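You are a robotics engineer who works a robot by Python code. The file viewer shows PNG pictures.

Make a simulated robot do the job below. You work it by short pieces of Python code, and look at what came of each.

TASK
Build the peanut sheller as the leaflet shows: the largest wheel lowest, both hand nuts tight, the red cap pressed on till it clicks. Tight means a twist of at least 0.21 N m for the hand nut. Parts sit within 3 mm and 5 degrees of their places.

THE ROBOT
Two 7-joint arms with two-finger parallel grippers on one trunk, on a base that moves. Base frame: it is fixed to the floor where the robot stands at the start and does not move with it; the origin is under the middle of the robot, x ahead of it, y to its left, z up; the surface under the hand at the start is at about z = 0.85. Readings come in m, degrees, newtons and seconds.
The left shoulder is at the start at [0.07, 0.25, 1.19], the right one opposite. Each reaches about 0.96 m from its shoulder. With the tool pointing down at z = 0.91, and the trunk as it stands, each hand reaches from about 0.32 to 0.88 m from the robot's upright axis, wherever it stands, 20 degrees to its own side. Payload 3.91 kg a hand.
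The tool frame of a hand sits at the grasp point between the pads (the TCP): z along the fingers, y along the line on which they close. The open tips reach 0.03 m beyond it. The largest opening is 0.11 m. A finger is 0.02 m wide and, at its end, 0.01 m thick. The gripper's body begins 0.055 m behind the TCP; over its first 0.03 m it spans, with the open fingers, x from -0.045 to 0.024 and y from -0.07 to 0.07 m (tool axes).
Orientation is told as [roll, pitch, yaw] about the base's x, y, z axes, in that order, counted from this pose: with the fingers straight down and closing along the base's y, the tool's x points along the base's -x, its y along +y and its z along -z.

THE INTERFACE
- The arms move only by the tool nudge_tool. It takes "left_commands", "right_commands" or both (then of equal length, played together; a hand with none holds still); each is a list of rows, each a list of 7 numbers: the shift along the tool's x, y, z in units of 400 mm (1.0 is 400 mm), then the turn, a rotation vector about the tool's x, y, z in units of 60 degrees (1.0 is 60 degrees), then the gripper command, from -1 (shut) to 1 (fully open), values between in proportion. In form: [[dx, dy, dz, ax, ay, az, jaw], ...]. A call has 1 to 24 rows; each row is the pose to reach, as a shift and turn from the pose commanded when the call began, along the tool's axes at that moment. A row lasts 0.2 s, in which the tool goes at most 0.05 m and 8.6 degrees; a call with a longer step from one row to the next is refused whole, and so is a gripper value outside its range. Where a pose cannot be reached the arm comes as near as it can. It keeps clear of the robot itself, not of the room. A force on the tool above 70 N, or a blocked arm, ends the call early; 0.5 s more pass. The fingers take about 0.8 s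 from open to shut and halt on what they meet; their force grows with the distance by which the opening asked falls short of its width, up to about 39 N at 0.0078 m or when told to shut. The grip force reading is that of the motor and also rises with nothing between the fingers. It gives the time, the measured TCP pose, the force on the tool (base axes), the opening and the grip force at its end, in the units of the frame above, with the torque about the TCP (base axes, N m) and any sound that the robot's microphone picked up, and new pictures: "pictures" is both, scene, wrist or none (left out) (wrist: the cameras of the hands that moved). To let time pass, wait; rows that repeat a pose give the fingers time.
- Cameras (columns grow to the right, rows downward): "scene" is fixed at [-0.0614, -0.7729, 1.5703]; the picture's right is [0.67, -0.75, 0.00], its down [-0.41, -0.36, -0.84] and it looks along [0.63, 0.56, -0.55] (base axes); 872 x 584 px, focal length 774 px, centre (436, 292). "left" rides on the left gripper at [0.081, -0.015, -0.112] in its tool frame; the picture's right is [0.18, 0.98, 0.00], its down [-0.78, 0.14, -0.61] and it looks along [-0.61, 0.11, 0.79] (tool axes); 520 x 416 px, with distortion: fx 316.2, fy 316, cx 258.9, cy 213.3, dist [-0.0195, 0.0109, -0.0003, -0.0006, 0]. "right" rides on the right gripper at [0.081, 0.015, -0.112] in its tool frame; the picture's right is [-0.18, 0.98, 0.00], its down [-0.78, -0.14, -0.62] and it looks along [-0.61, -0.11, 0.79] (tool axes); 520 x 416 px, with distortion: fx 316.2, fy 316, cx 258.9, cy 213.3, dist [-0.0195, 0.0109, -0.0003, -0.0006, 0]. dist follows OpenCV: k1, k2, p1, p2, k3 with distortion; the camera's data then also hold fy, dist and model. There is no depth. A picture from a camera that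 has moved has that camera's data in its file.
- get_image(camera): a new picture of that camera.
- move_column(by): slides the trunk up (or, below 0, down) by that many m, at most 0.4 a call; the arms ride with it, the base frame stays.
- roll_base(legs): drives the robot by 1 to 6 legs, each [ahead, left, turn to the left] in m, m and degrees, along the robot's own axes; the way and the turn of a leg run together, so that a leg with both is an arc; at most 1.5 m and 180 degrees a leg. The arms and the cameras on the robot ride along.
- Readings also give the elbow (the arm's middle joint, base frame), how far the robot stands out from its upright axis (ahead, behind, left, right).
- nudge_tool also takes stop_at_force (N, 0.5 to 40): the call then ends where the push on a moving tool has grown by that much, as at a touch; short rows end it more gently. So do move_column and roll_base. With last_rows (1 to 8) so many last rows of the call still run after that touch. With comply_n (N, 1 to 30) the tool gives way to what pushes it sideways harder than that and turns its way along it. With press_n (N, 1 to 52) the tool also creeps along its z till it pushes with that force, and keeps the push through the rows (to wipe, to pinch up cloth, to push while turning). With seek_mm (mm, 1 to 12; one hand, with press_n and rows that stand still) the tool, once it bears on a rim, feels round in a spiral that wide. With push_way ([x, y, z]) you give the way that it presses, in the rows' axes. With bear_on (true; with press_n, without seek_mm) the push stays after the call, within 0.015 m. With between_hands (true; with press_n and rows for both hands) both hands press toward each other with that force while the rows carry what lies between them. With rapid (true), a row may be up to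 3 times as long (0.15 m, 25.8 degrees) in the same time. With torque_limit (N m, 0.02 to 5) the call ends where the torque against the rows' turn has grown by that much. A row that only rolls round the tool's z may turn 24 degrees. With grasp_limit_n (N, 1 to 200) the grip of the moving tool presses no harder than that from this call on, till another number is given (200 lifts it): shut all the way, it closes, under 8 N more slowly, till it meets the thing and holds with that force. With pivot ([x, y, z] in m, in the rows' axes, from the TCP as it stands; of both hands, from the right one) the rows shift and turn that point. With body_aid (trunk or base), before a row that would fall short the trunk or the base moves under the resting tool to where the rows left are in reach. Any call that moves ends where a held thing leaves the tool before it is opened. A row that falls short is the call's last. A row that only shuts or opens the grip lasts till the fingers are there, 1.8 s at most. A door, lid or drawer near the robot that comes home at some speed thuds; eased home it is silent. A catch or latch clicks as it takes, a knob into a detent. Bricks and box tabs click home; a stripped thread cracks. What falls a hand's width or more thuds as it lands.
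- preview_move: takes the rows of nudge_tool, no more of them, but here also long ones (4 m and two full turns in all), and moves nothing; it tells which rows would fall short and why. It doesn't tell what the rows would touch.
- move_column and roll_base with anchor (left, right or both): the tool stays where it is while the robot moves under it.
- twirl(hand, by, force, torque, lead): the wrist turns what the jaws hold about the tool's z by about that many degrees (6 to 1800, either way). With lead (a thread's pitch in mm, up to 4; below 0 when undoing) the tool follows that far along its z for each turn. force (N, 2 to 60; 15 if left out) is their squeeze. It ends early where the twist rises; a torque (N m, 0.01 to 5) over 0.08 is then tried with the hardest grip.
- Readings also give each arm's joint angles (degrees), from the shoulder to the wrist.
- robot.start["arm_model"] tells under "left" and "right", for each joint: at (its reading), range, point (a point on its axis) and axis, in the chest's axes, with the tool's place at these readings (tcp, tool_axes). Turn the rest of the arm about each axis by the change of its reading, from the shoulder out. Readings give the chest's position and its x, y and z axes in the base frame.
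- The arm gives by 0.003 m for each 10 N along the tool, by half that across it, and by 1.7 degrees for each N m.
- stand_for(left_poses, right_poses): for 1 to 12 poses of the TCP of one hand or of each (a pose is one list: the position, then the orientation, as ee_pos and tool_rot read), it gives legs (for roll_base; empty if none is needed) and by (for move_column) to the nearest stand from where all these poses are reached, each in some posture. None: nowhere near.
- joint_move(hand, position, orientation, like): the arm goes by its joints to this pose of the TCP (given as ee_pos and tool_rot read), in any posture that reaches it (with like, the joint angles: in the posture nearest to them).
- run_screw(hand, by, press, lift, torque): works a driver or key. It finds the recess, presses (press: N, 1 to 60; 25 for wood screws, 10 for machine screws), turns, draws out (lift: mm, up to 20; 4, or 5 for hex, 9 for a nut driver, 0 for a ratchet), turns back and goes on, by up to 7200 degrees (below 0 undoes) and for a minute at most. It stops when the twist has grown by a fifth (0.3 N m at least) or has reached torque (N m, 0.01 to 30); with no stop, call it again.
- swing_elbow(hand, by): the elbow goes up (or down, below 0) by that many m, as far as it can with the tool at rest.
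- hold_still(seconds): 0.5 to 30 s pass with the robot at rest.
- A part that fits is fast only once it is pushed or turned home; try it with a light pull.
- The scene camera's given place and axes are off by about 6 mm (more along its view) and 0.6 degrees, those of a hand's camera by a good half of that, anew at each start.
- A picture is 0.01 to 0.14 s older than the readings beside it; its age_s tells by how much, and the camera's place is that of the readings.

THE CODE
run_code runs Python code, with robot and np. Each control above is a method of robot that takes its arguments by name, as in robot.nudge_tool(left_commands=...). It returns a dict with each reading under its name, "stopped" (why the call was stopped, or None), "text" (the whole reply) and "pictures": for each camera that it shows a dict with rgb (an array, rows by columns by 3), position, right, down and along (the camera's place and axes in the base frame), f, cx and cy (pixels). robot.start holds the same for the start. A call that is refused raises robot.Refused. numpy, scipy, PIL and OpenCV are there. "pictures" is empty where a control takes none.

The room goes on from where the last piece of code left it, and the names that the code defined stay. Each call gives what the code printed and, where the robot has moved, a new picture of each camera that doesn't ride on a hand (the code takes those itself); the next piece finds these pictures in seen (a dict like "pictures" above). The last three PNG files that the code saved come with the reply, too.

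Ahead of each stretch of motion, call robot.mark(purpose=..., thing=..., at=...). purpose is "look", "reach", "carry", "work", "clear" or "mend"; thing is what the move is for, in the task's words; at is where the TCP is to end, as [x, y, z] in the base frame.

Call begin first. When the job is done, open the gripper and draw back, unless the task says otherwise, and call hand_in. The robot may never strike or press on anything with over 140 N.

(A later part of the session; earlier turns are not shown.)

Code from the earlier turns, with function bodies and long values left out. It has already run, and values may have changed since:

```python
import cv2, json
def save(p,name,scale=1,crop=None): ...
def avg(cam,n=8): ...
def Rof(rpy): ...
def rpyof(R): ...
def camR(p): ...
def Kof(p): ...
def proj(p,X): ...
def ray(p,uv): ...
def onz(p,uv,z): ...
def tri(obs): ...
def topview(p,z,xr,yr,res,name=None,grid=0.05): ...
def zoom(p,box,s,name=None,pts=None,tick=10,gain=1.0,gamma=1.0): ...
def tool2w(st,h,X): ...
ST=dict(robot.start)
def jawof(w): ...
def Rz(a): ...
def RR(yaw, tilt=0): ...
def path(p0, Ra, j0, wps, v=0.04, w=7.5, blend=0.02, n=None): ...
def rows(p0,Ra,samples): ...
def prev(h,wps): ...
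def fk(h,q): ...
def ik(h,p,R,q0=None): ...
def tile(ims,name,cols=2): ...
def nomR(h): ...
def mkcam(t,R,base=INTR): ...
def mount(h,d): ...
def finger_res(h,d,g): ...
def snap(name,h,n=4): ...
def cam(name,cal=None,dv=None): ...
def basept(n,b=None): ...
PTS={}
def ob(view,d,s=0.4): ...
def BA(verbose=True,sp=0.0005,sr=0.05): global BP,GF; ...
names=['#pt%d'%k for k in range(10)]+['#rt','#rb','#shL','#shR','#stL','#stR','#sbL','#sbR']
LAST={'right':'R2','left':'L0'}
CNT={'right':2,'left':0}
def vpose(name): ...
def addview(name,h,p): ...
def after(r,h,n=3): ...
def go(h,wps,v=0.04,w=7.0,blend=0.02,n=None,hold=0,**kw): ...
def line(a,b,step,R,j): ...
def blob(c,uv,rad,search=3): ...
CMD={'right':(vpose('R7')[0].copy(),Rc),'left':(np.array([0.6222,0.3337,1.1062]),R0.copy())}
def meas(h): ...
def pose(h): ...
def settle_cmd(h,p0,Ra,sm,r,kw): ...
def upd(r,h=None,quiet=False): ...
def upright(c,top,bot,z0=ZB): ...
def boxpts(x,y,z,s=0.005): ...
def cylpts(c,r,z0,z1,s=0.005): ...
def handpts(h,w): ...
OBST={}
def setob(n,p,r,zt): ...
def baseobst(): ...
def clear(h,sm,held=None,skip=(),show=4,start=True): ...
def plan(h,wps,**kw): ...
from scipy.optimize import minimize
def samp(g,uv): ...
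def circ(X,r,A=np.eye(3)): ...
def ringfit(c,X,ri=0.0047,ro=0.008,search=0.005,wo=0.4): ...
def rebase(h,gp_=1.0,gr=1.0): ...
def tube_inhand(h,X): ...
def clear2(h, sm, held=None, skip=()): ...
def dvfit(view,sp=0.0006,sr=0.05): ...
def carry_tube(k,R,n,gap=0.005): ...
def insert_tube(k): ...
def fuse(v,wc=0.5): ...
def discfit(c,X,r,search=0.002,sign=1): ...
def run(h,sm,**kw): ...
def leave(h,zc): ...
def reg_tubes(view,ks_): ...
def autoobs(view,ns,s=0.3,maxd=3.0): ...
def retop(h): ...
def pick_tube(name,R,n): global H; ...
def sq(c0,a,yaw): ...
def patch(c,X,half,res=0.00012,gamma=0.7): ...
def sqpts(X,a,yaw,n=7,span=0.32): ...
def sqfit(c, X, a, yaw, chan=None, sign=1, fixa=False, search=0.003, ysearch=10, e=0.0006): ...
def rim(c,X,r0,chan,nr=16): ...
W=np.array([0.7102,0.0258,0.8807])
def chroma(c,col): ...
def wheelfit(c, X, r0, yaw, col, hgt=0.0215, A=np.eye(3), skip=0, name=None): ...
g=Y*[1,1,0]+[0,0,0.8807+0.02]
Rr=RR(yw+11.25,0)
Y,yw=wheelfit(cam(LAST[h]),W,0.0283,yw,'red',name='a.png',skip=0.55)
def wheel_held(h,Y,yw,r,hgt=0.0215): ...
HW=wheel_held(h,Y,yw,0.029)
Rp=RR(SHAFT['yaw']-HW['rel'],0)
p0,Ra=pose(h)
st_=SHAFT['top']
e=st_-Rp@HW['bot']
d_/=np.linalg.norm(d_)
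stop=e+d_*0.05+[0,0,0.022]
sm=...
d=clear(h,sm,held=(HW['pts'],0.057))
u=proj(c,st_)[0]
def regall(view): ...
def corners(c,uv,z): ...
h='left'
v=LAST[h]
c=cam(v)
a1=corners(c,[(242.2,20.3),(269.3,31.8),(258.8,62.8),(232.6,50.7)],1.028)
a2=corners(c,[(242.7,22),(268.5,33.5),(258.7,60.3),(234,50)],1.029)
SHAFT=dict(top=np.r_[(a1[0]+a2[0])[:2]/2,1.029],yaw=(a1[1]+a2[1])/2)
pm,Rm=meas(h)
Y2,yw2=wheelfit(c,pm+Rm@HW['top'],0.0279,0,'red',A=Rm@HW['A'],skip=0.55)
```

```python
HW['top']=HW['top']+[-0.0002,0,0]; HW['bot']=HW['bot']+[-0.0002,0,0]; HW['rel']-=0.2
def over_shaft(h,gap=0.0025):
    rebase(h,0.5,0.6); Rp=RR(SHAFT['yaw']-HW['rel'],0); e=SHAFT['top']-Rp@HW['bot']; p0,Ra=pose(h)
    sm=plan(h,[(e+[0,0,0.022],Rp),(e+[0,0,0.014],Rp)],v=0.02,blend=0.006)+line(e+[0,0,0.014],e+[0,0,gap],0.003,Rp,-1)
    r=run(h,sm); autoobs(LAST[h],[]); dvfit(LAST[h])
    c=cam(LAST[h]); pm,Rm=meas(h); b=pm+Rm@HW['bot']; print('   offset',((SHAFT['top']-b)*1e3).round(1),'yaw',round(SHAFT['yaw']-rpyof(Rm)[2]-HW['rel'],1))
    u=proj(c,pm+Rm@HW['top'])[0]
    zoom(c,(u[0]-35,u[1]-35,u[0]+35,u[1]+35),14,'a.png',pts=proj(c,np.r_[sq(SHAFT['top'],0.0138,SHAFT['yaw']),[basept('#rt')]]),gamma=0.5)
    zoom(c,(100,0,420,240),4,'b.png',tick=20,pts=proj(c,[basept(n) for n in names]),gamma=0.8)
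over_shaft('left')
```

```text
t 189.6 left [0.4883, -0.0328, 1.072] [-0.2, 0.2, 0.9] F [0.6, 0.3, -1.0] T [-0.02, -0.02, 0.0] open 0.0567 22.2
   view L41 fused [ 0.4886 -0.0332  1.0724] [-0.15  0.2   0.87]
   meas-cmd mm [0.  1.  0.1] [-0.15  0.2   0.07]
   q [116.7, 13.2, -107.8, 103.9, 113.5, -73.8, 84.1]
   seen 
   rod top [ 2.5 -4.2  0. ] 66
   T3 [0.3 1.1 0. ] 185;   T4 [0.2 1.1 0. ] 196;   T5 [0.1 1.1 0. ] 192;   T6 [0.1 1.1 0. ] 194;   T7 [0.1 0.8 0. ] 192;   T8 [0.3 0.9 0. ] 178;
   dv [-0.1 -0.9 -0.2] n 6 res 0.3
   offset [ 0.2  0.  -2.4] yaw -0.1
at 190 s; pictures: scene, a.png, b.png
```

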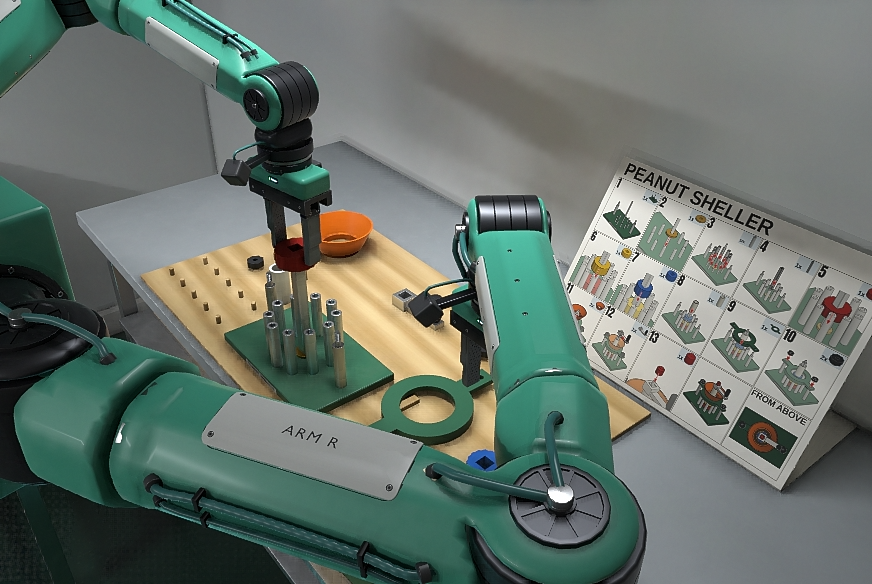

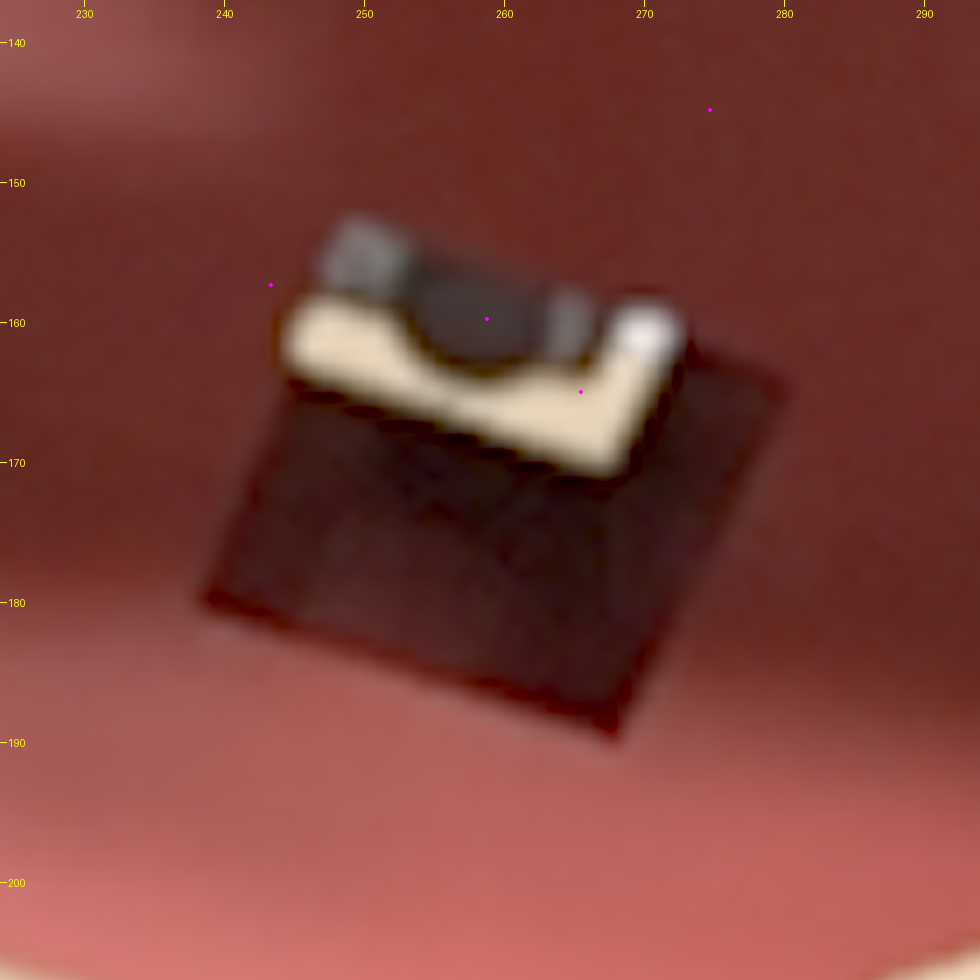

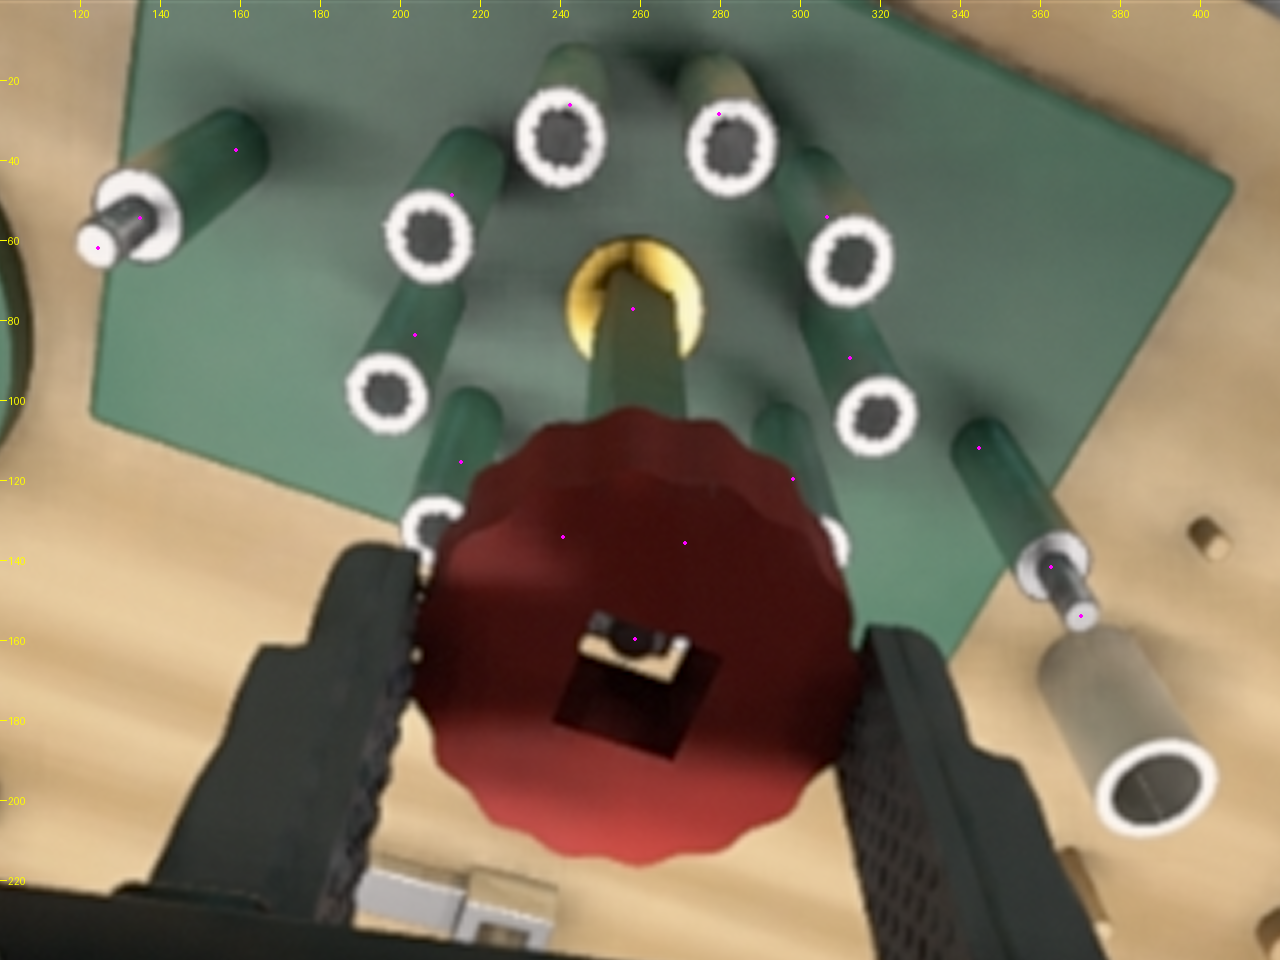

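```python
def down_shaft(h,extra=(0,0),zend=None,f=5):
    pm,Rm=meas(h); e=SHAFT['top']-(pm+Rm@HW['bot']); p0,Ra=pose(h)
    a=p0+np.r_[e[:2]+0.3*(pm-p0)[:2]+extra,0]; zt=e[2]
    zend=basept('#rt')[2]+0.0045-0.055 if zend is None else zend
    sm=line(p0,a+[0,0,zt+0.001],0.0012,Ra,-1); sm+=line(sm[-1][0],a+[0,0,zt-0.006],0.0015,Ra,-1); sm+=line(sm[-1][0],np.r_[a[:2],zend+0.006],0.01,Ra,-1); sm+=line(sm[-1][0],np.r_[a[:2],zend],0.003,Ra,-1)
    clear(h,sm,held=(HW['pts'],ST[h+'_opening']),skip=[('rod','held'),('shaft','held')])
    r=run(h,sm,stop_at_force=f); pm,Rm=meas(h); print('   bottom at',pm+Rm@HW['bot'])
    zoom(cam(LAST[h]),(100,0,420,260),4,'a.png',tick=20,gamma=0.8); zoom(snap('tmp','scene',4),(230,210,380,400),5,'b.png')
down_shaft('left',(-0.0004,0))
```

```text
clear: [('rod', 'body', np.float64(4.5), 0.94), ('tube5', 'held', np.float64(10.0), 0.94), ('tube6', 'held', np.float64(10.2), 0.94), ('tube4', 'held', np.float64(10.3), 0.94)]
t 194.6 left [0.4893, -0.0328, 0.9881] [-0.2, 0.2, 0.9] F [0.2, 0.2, 0.0] T [0.0, 0.01, -0.01] open 0.0567 22.0
   view L42 fused [ 0.4892 -0.0344  0.9884] [-0.15  0.17  0.9 ]
   meas-cmd mm [ 0.8 -0.2  0.1] [-0.15  0.16  0.1 ]
   q [110.6, 11.4, -113.2, 105.0, 106.0, -67.1, 87.2]
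   bottom at [ 0.4892 -0.0345  0.9476]
at 195 s; pictures: scene, a.png, b.png
```

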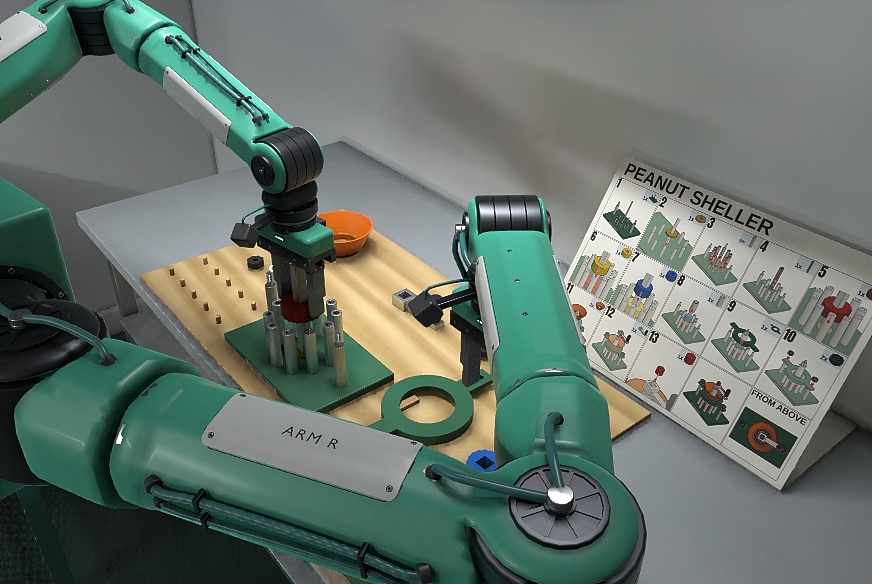

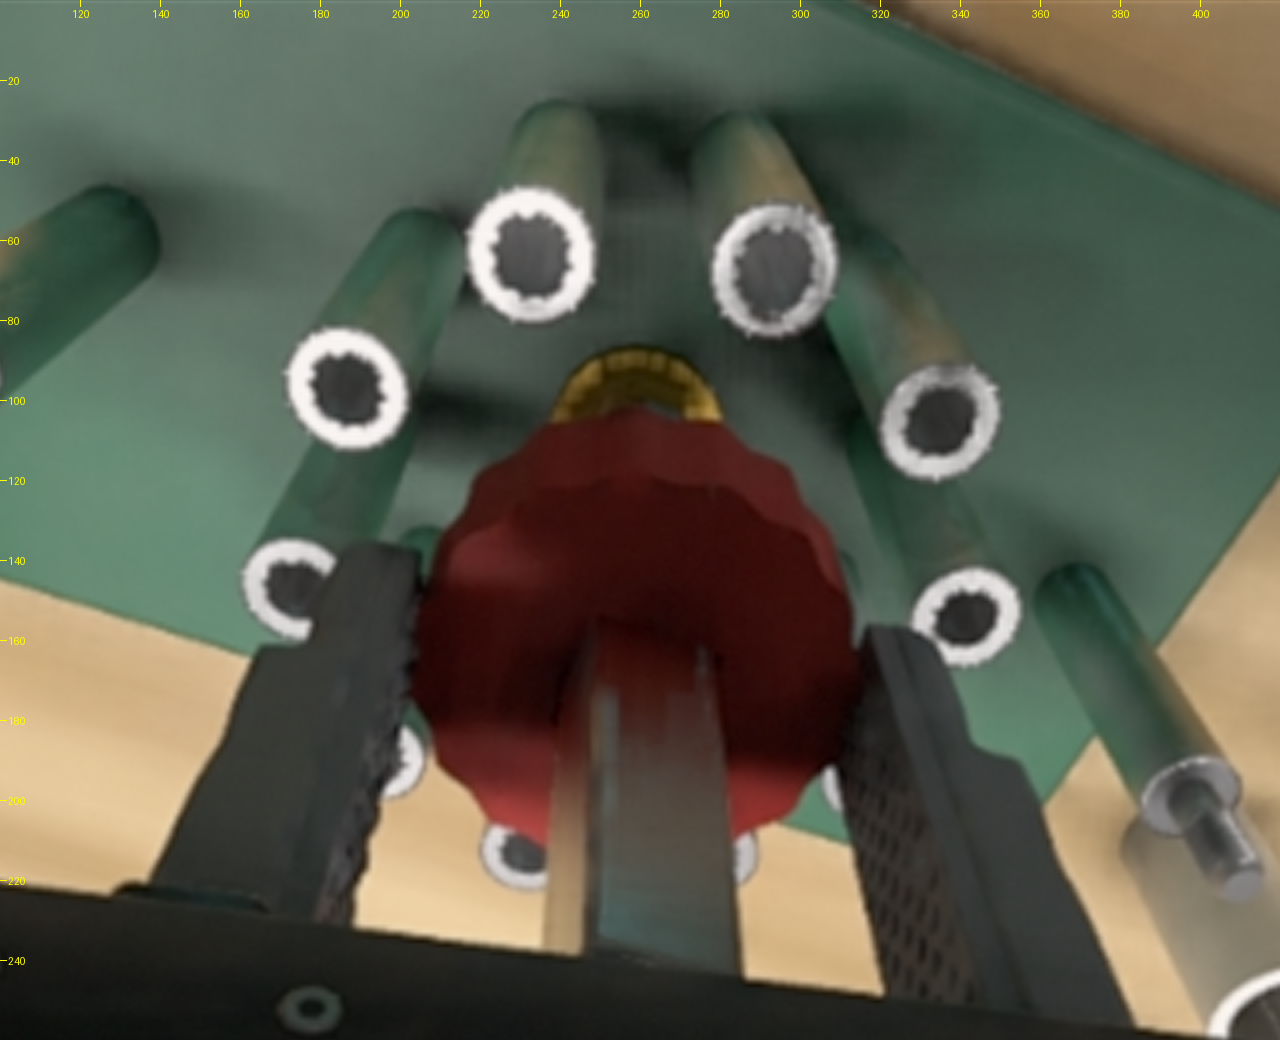

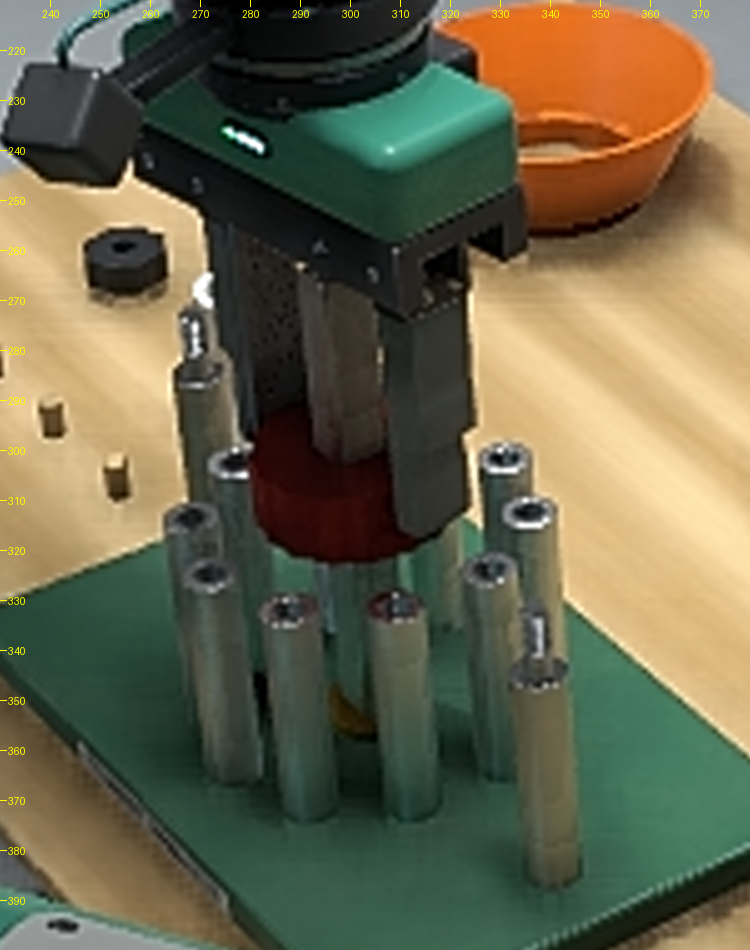

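```python
h='left'; p0,Ra=pose(h); j1=jawof(0.066); park=np.array([0.57,0.22,1.06])
robot.mark(purpose='clear',thing='red wheel',at=list(map(float,park)))
sm=[(p0,Ra,j1),(p0,Ra,j1)]+path(p0,Ra,j1,[(np.r_[p0[:2],1.105],Ra),(park,RR(0,0),jawof(0.05))],v=0.04,blend=0.025)
d=clear(h,sm); assert d>0.003
r=run(h,sm)
c=snap('S6','scene',6); rb=basept('#rb')
zoom(c,(240,230,360,400),6,'b.png',pts=proj(c,np.r_[circ(rb+[0,0,0.005+0.0215],0.0285)[::2],sq(SHAFT['top'],0.0138,SHAFT['yaw'])]))
zoom(cam(LAST[h]),(0,0,520,300),2.7,'a.png',tick=20)
```

```text
clear: [('rod', 'body', np.float64(4.5), 0.0), ('shaft', 'body', np.float64(13.3), 0.0), ('tube8', 'finger', np.float64(14.1), 0.0), ('tube3', 'finger', np.float64(14.1), 0.0)]
t 198.1 left [0.5689, 0.222, 1.0579] [-0.4, 0.2, 0.4] F [0.0, 0.0, -0.9] T [0.02, -0.01, 0.01] open 0.0507 0.1
   view L43 fused [0.5697 0.2209 1.0586] [-0.42  0.16  0.34]
   meas-cmd mm [-0.3  0.9 -1.4] [-0.42  0.16  0.34]
   q [116.2, 43.9, -115.1, 105.2, 106.8, -79.1, 56.0]
at 198 s; pictures: scene, b.png, a.png
```

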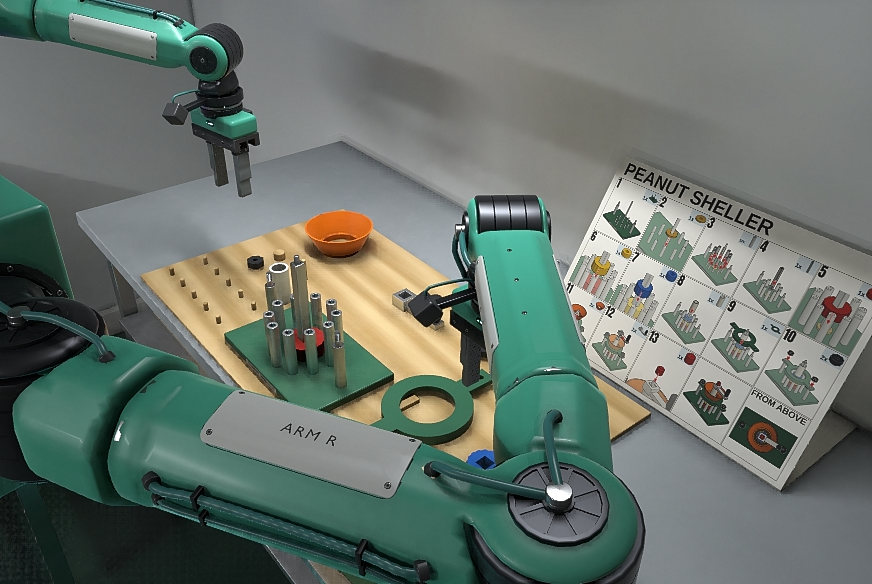

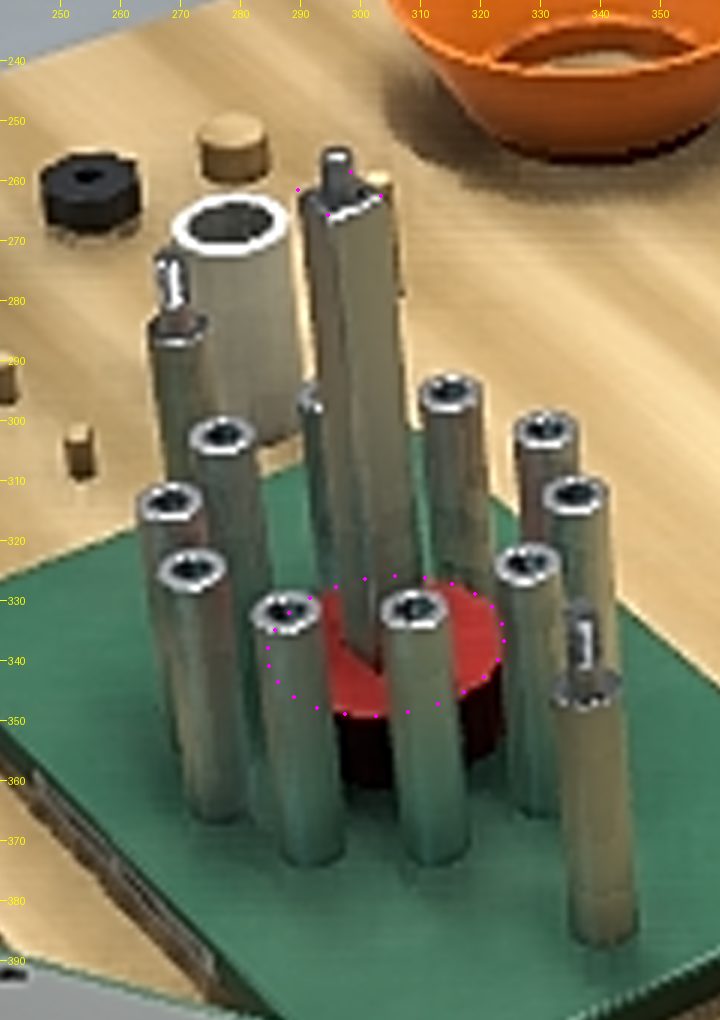

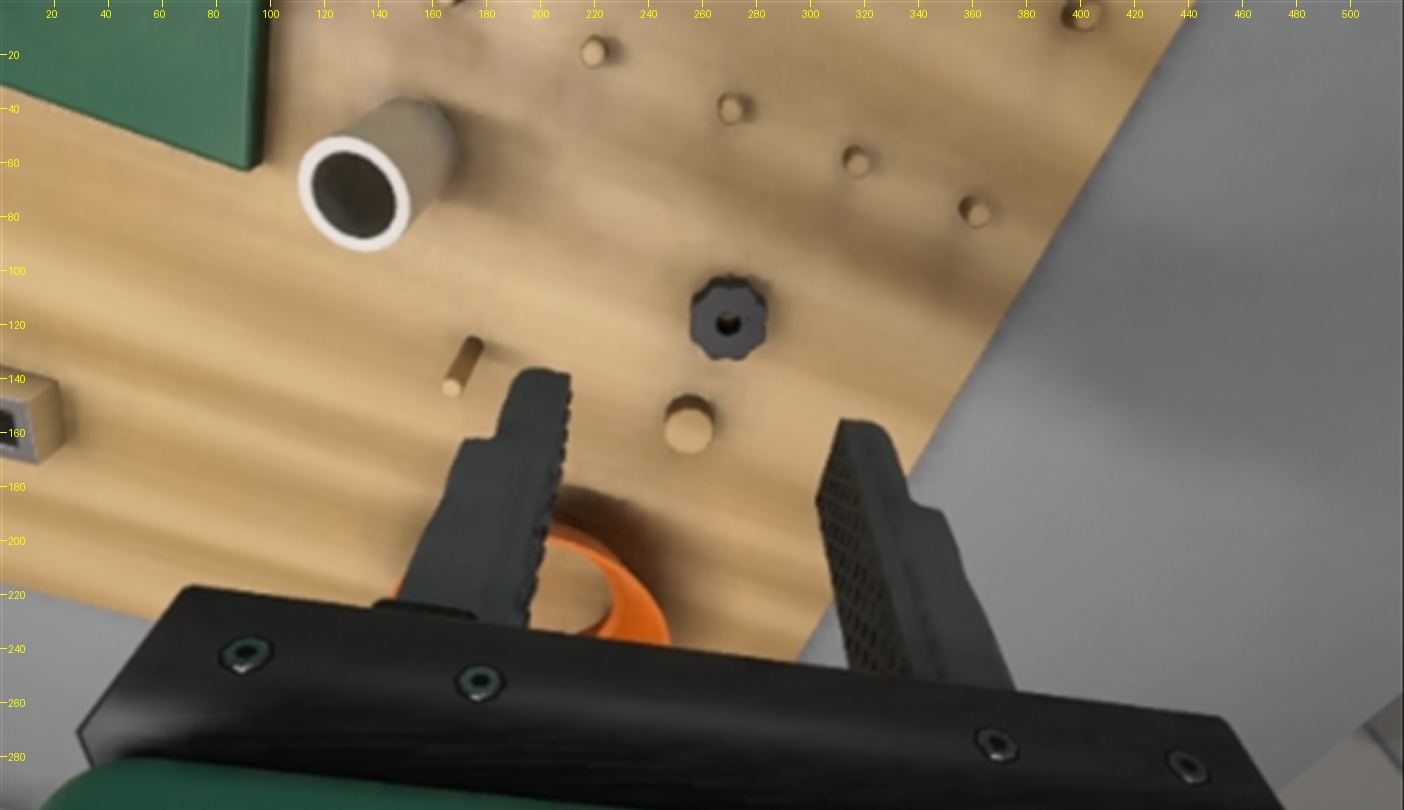

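```python
print(onz(cam('S3'),[(782,491),(600,385)],0.85))
h='right'; CNT[h]+=1; LAST[h]='R%d'%CNT[h]; snap(LAST[h],h); print(meas(h)[0],CMD[h][0])
W=np.array([0.682,-0.2897,0.8807]); setob('yellow',W,0.026,0.881); setob('nutR',PTS['nutR'],0.016,0.876); setob('blue',PTS['blue'],0.023,0.881)
Rr=RR(-37.65,0); g=W+[0,0,0.02]; j2=jawof(0.066)
sm=plan(h,[(g+[-0.01,-0.004,0.075],Rr,j2),(g+[0,0,0.036],Rr)],v=0.04,blend=0.03)+line(g+[0,0,0.036],g+[0,0,0.022],0.005,Rr,j2)
d=clear(h,sm); assert d>0.003
robot.mark(purpose='reach',thing='yellow wheel',at=list(map(float,g)))
r=run(h,sm)
Y,yw=wheelfit(cam(LAST[h]),W,0.025,-48.9,'yellow',name='a.png')
```

```text
[[ 0.7204 -0.6593  0.85  ]
 [ 0.7446 -0.3839  0.85  ]]
[ 0.4834 -0.3827  1.0182] [ 0.48 -0.38  1.02]
   clear: [('yellow', 'finger', np.float64(13.7), 0.97), ('nutR', 'finger', np.float64(26.7), 0.97), ('crankgrip', 'finger', np.float64(124.4), 0.97), ('blue', 'finger', np.float64(146.0), 0.97)]
t 200.7 right [0.6859, -0.2892, 0.9189] [0.0, 0.2, -37.8] F [-1.0, -0.7, -0.4] T [-0.01, -0.04, -0.01] open 0.0662 0.1
   view R12 fused [ 0.6853 -0.2902  0.9192] [ -0.09   0.2  -37.82]
   meas-cmd mm [ 3.3 -0.5 -3.5] [ 0.05  0.21 -0.17]
   q [81.6, 41.7, -88.1, 79.6, -95.5, 85.2, -104.1]
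   wheel [ 0.6824 -0.289   0.8807] yaw -47.8 r 25.23 score 91
at 201 s; pictures: scene, a.png
```

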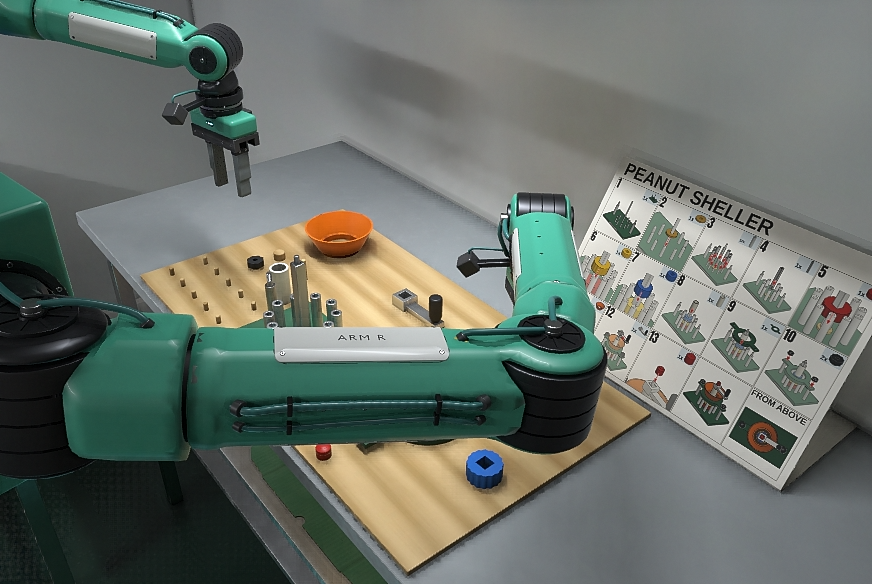

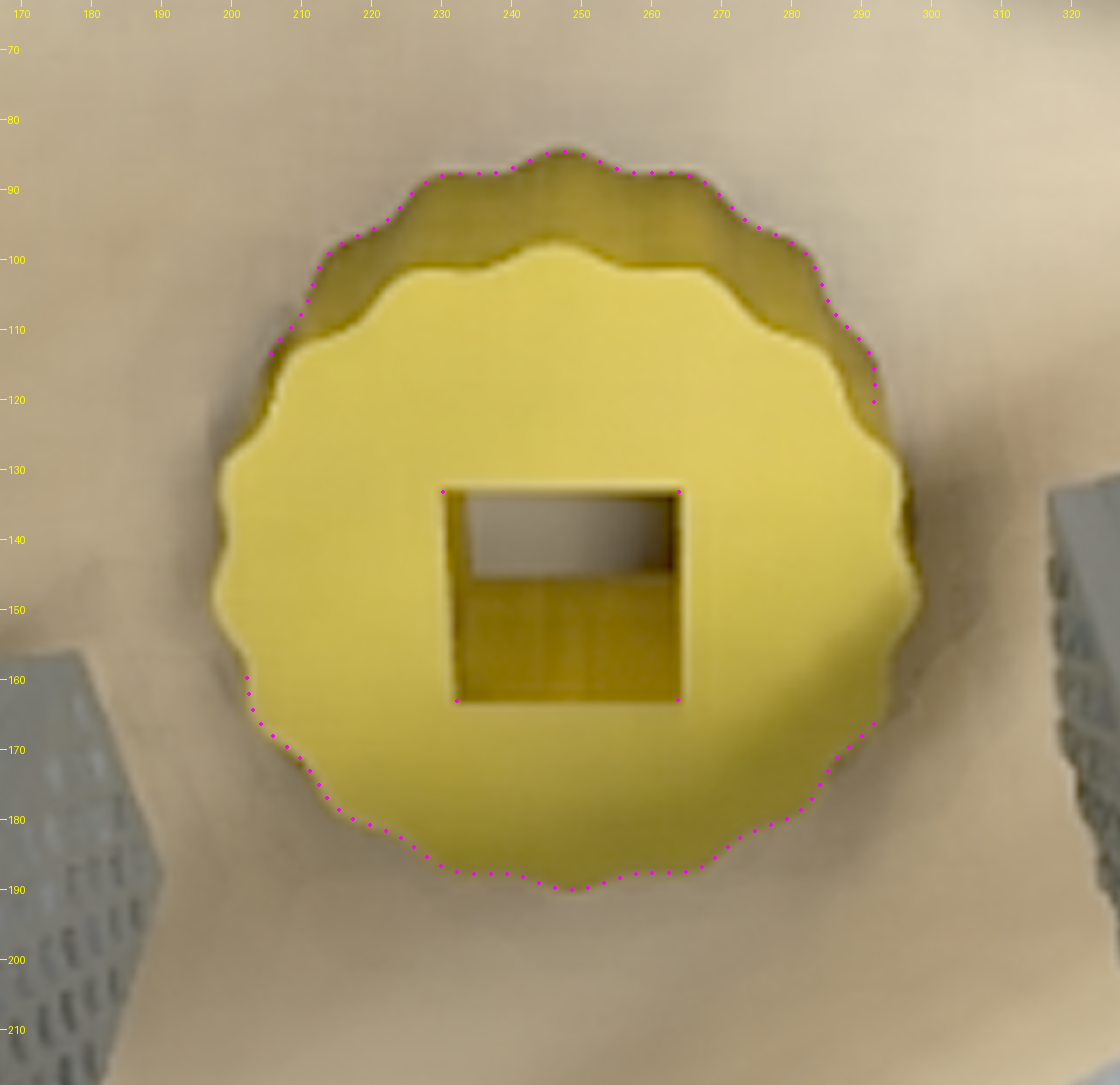

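```python
def grip_wheel(h,Y,yw,r0,col,wopen):
    global HW
    rebase(h,0.85,0.7); p0,Ra=pose(h); g=Y*[1,1,0]+[0,0,0.8807+0.02]; Rr=RR(yw+11.25,0)
    sm=line(p0,g+[0,0,0.008],0.005,Rr,jawof(wopen))+line(g+[0,0,0.008],g,0.003,Rr,jawof(wopen-0.002))+[(g,Rr,-1.0)]
    r=run(h,sm,grasp_limit_n=25); assert abs(ST[h+'_opening']-2*r0)<0.003
    Y,yw=wheelfit(cam(LAST[h]),Y,r0,yw,col,name='c.png',skip=0.55); HW=wheel_held(h,Y,yw,r0+0.001); del OBST[col]
def to_shaft(h,col,dirv):
    rebase(h,0.4,0.4); Rp=RR(SHAFT['yaw']-HW['rel'],0); p0,Ra=pose(h); st_=SHAFT['top']
    e=st_-Rp@HW['bot']; d_=np.array(dirv,float); d_/=np.linalg.norm(d_); stop=e+d_*0.055+[0,0,0.022]; dd=(p0-stop)*[1,1,0]; dd/=np.linalg.norm(dd)
    sm=plan(h,[(p0+[0,0,0.08],Ra),(np.r_[(stop+dd*0.08)[:2],stop[2]],Rp),(stop+dd*0.012,Rp)],v=0.038,blend=0.04)+line(stop+dd*0.012,stop,0.004,Rp,-1)
    d=clear(h,sm,held=(HW['pts'],ST[h+'_opening'])); assert d>0.004
    robot.mark(purpose='carry',thing=col+' wheel onto the shaft',at=list(map(float,e-[0,0,0.08])))
    r=run(h,sm); v=LAST[h]; autoobs(v,[]); dvfit(v)
    c=cam(v); u=proj(c,st_)[0]
    zoom(c,(u[0]-50,max(0,u[1]-50),u[0]+50,u[1]+40),12,'a.png',pts=proj(c,np.r_[sq(st_,0.0138,SHAFT['yaw']),[basept('#rt')]]),gamma=0.8)
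    zoom(c,(0,0,520,300),2.7,'b.png',tick=20,pts=proj(c,[basept(n) for n in names]))
    pm,Rm=meas(h); Y2,yw2=wheelfit(c,pm+Rm@HW['top'],HW['r']-0.001,0,col,A=Rm@HW['A'],skip=0.55); print('   moved in hand',((Rm.T@(Y2-pm)-HW['top'])*1e3).round(1))
grip_wheel('right',Y,yw,0.0252,'yellow',0.062)
to_shaft('right','yellow',[0.6,-0.8,0])
```

```text
t 203.0 right [0.6832, -0.2893, 0.9023] [0.1, 0.2, -36.4] F [0.6, 0.7, -0.4] T [0.02, 0.04, -0.03] open 0.0504 23.0
   view R13 fused [ 0.6829 -0.2897  0.9034] [  0.08   0.21 -36.38]
   meas-cmd mm [ 0.5 -0.7  2.7] [0.19 0.12 0.19]
   q [80.2, 41.8, -88.4, 79.7, -96.2, 83.6, -105.5]
   wheel [ 0.6825 -0.2897  0.8807] yaw -48.0 r 25.37 score 107
   in hand [ 0.3 -0.3 22.7] yaw rel -11.6
   clear: [('nutR', 'finger', np.float64(23.3), 0.0), ('nutR', 'held', np.float64(27.1), 0.0), ('shaft', 'held', np.float64(27.1), 0.98), ('rod', 'held', np.float64(27.9), 0.98)]
t 206.7 right [0.523, -0.0786, 1.0949] [0.0, -0.2, 1.3] F [0.3, -0.4, -0.3] T [0.01, 0.01, 0.0] open 0.0504 23.3
   view R14 fused [ 0.5228 -0.0793  1.0948] [-0.09 -0.24  1.39]
   meas-cmd mm [ 1.  -1.4 -0.5] [-0.09 -0.24  0.05]
   q [96.6, 30.1, -82.3, 107.3, -81.6, 98.6, -103.2]
   seen 
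   rod top [0.3 0.6 0. ] 115
   T0 [0.3 0.2 0. ] 209;   T1 [0.3 0.2 0. ] 216;   T2 [0.6 0.4 0. ] 213;   T3 [0.6 0.6 0. ] 181;   T8 [0.6 0.5 0. ] 110;   T9 [0.3 0.3 0. ] 218;
   dv [-0.4 -0.4 -0. ] n 7 res 0.4
   wheel [ 0.5222 -0.0801  1.072 ] yaw -0.1 r 25.25 score 103
   moved in hand [0.1 0.  0. ]
at 207 s; pictures: scene, c.png, a.png, b.png
```

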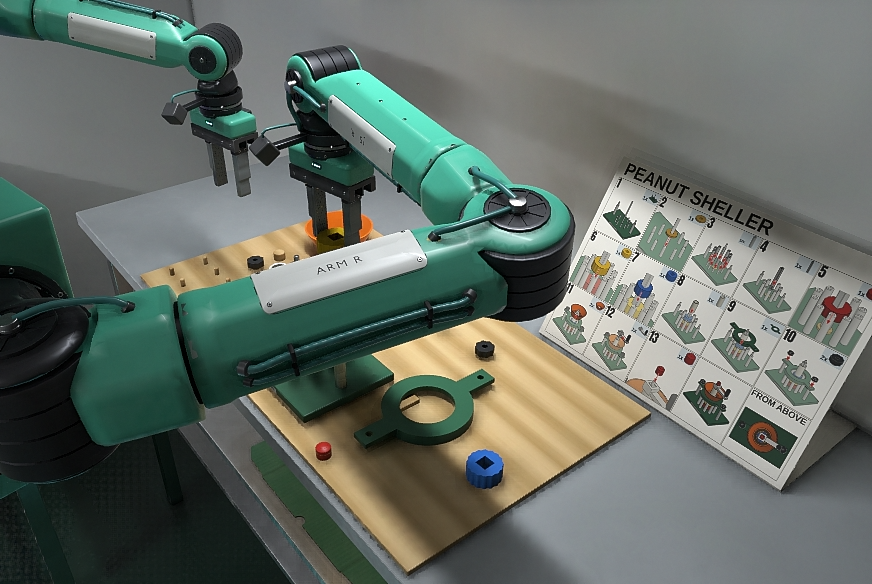

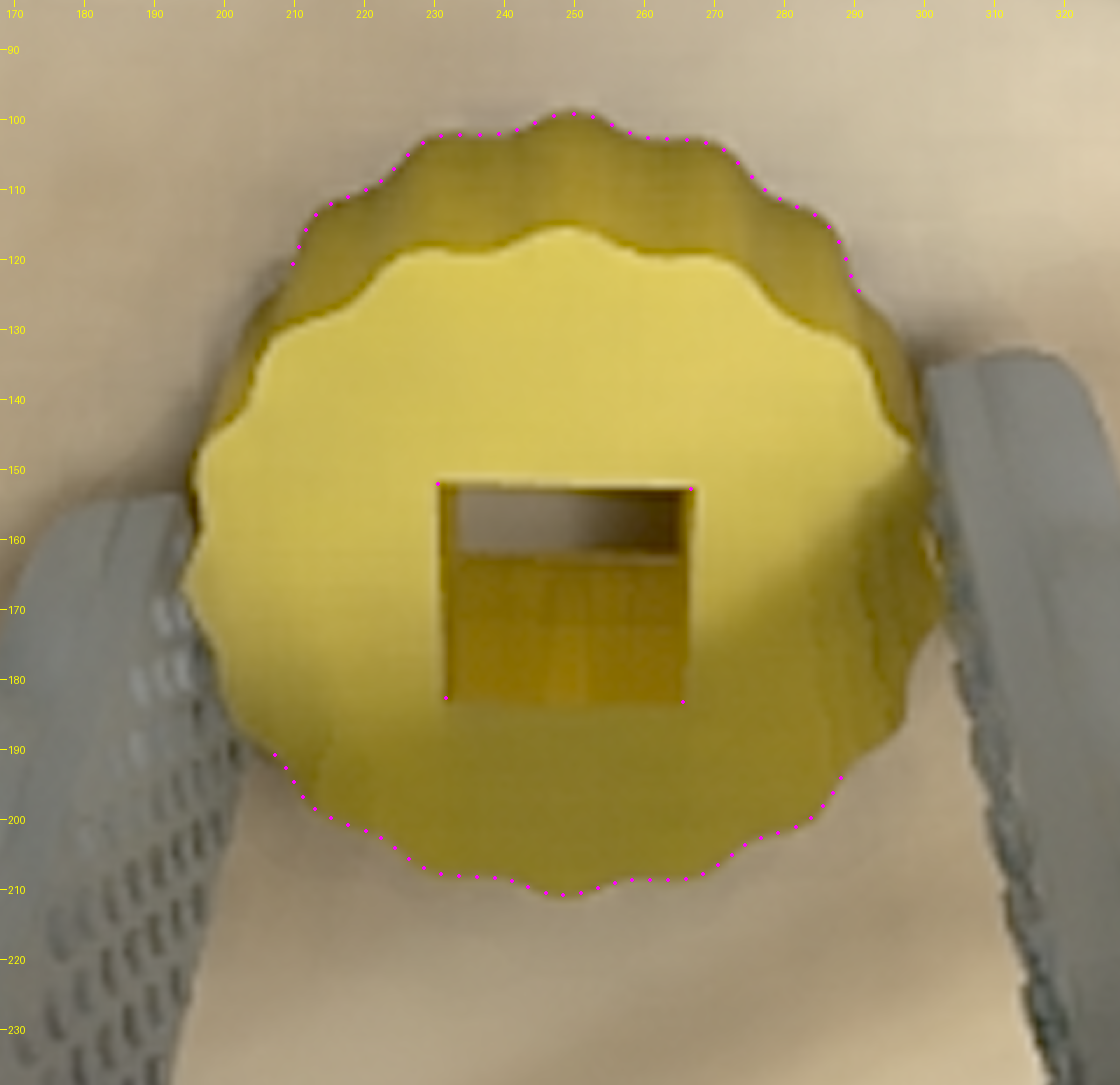

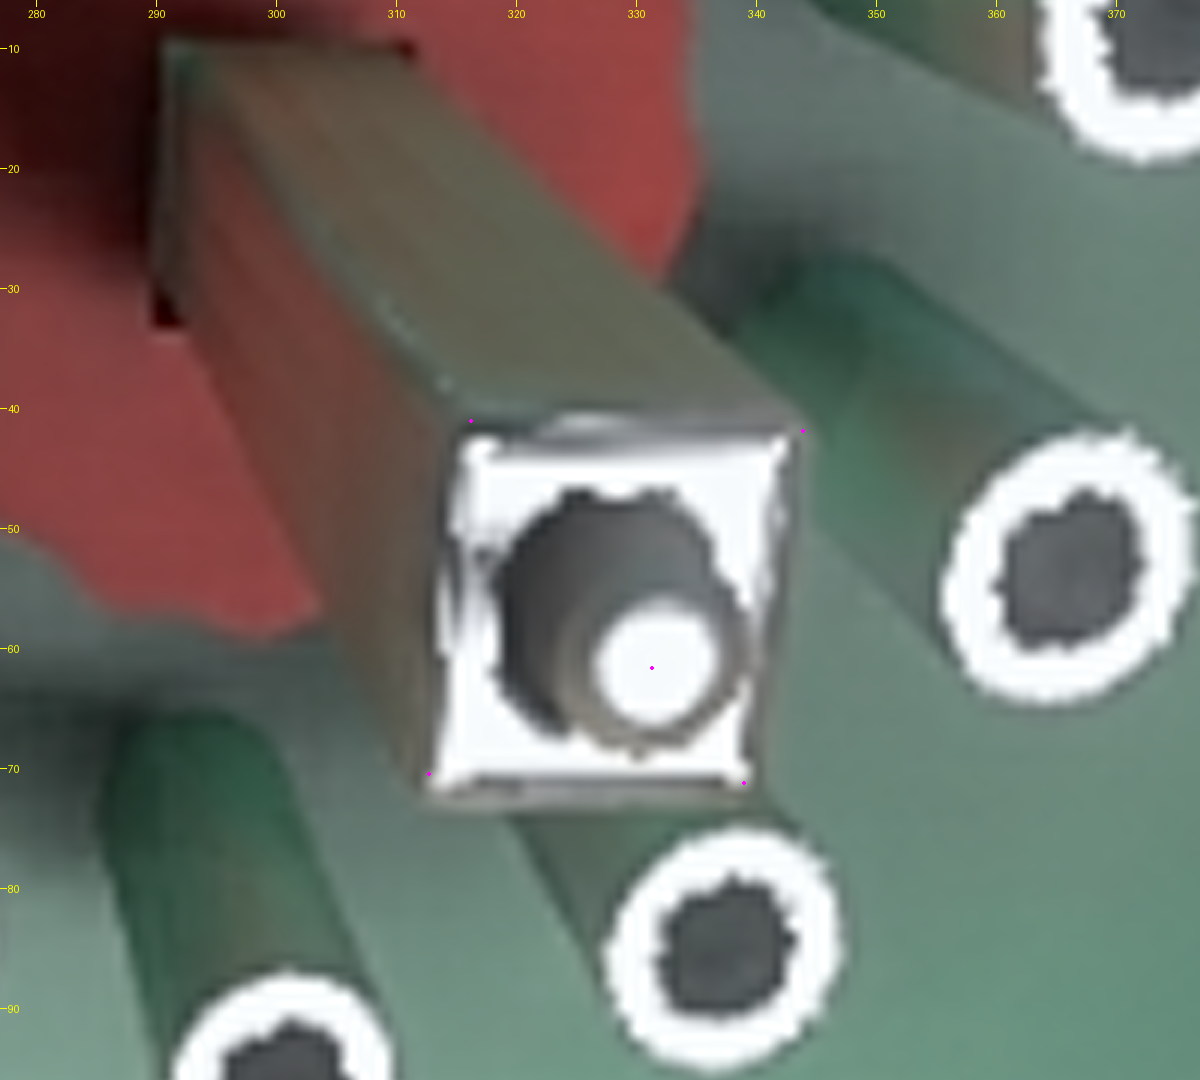

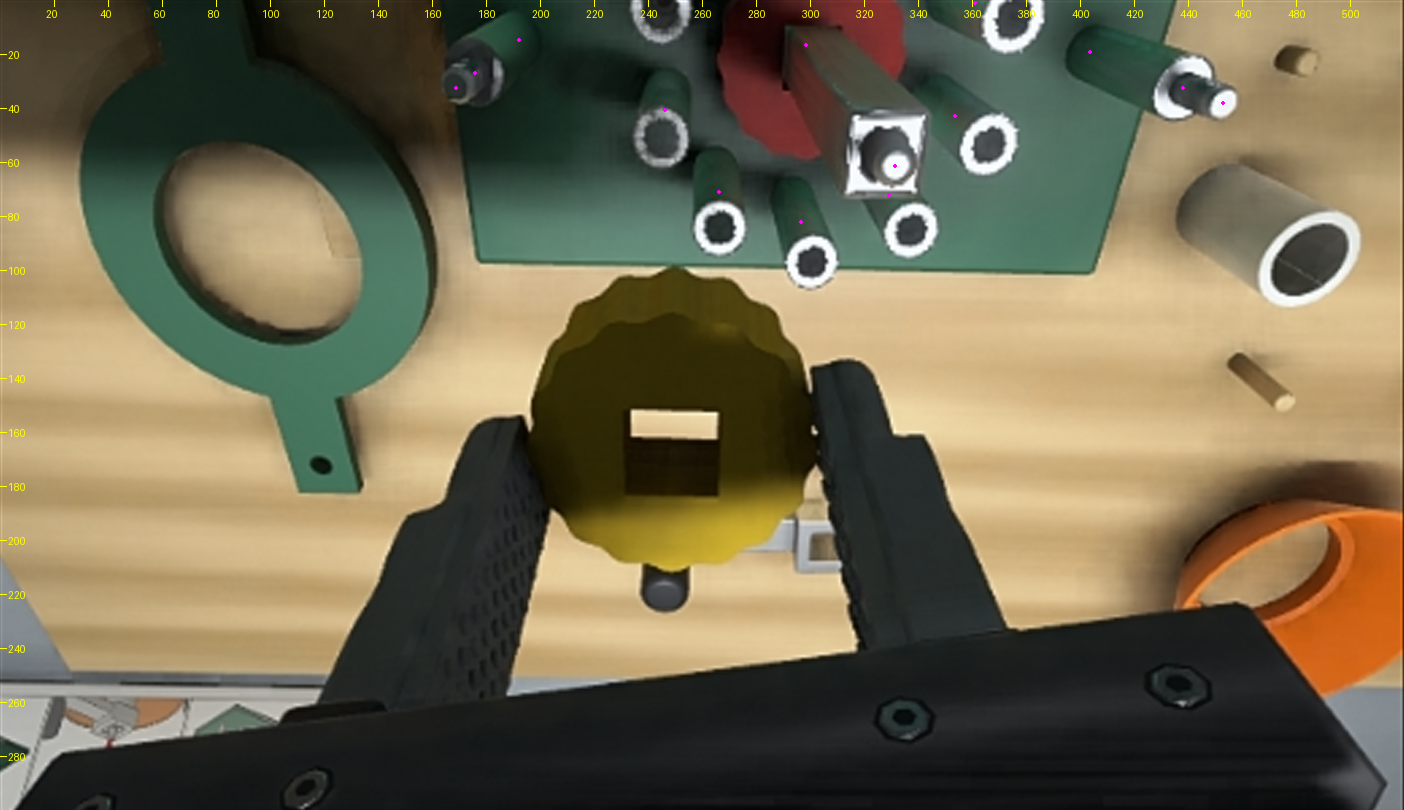

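```python
c=cam(LAST['right']); a2=corners(c,[(316.2,42.9),(342.6,42.8),(339,70.9),(313.2,71.2)],1.029)
SHAFT=dict(top=a2[0],yaw=a2[1]); over_shaft('right')
```

```text
square [ 0.489  -0.0344  1.029 ] [13.3 13.1 13.2 13.5] [-9.3 -8.5 -7.8 -8.1]
t 208.8 right [0.4889, -0.0339, 1.0749] [0.0, 0.0, 3.2] F [0.6, 0.1, -0.8] T [0.01, -0.01, 0.0] open 0.0504 23.8
   view R15 fused [ 0.4889 -0.0337  1.0744] [-0.05  0.    3.26]
   meas-cmd mm [-0.3  0.2 -1.3] [-0.05  0.    0.1 ]
   q [95.2, 24.7, -83.0, 110.1, -82.6, 96.8, -96.9]
   seen 
   rod top [ 1.6 -2.4  0. ] 32
   T2 [-0.  0.  0.] 217;   T3 [-0.  0.  0.] 229;   T4 [-0.   0.1  0. ] 235;   T5 [-0.   0.1  0. ] 136;   T8 [0.2 0.2 0. ] 181;
   dv [-0.  -0.1  0. ] n 5 res 0.2
   offset [ 0.3 -0.1 -1.2] yaw -0.1
at 209 s; pictures: scene, a.png, b.png
```

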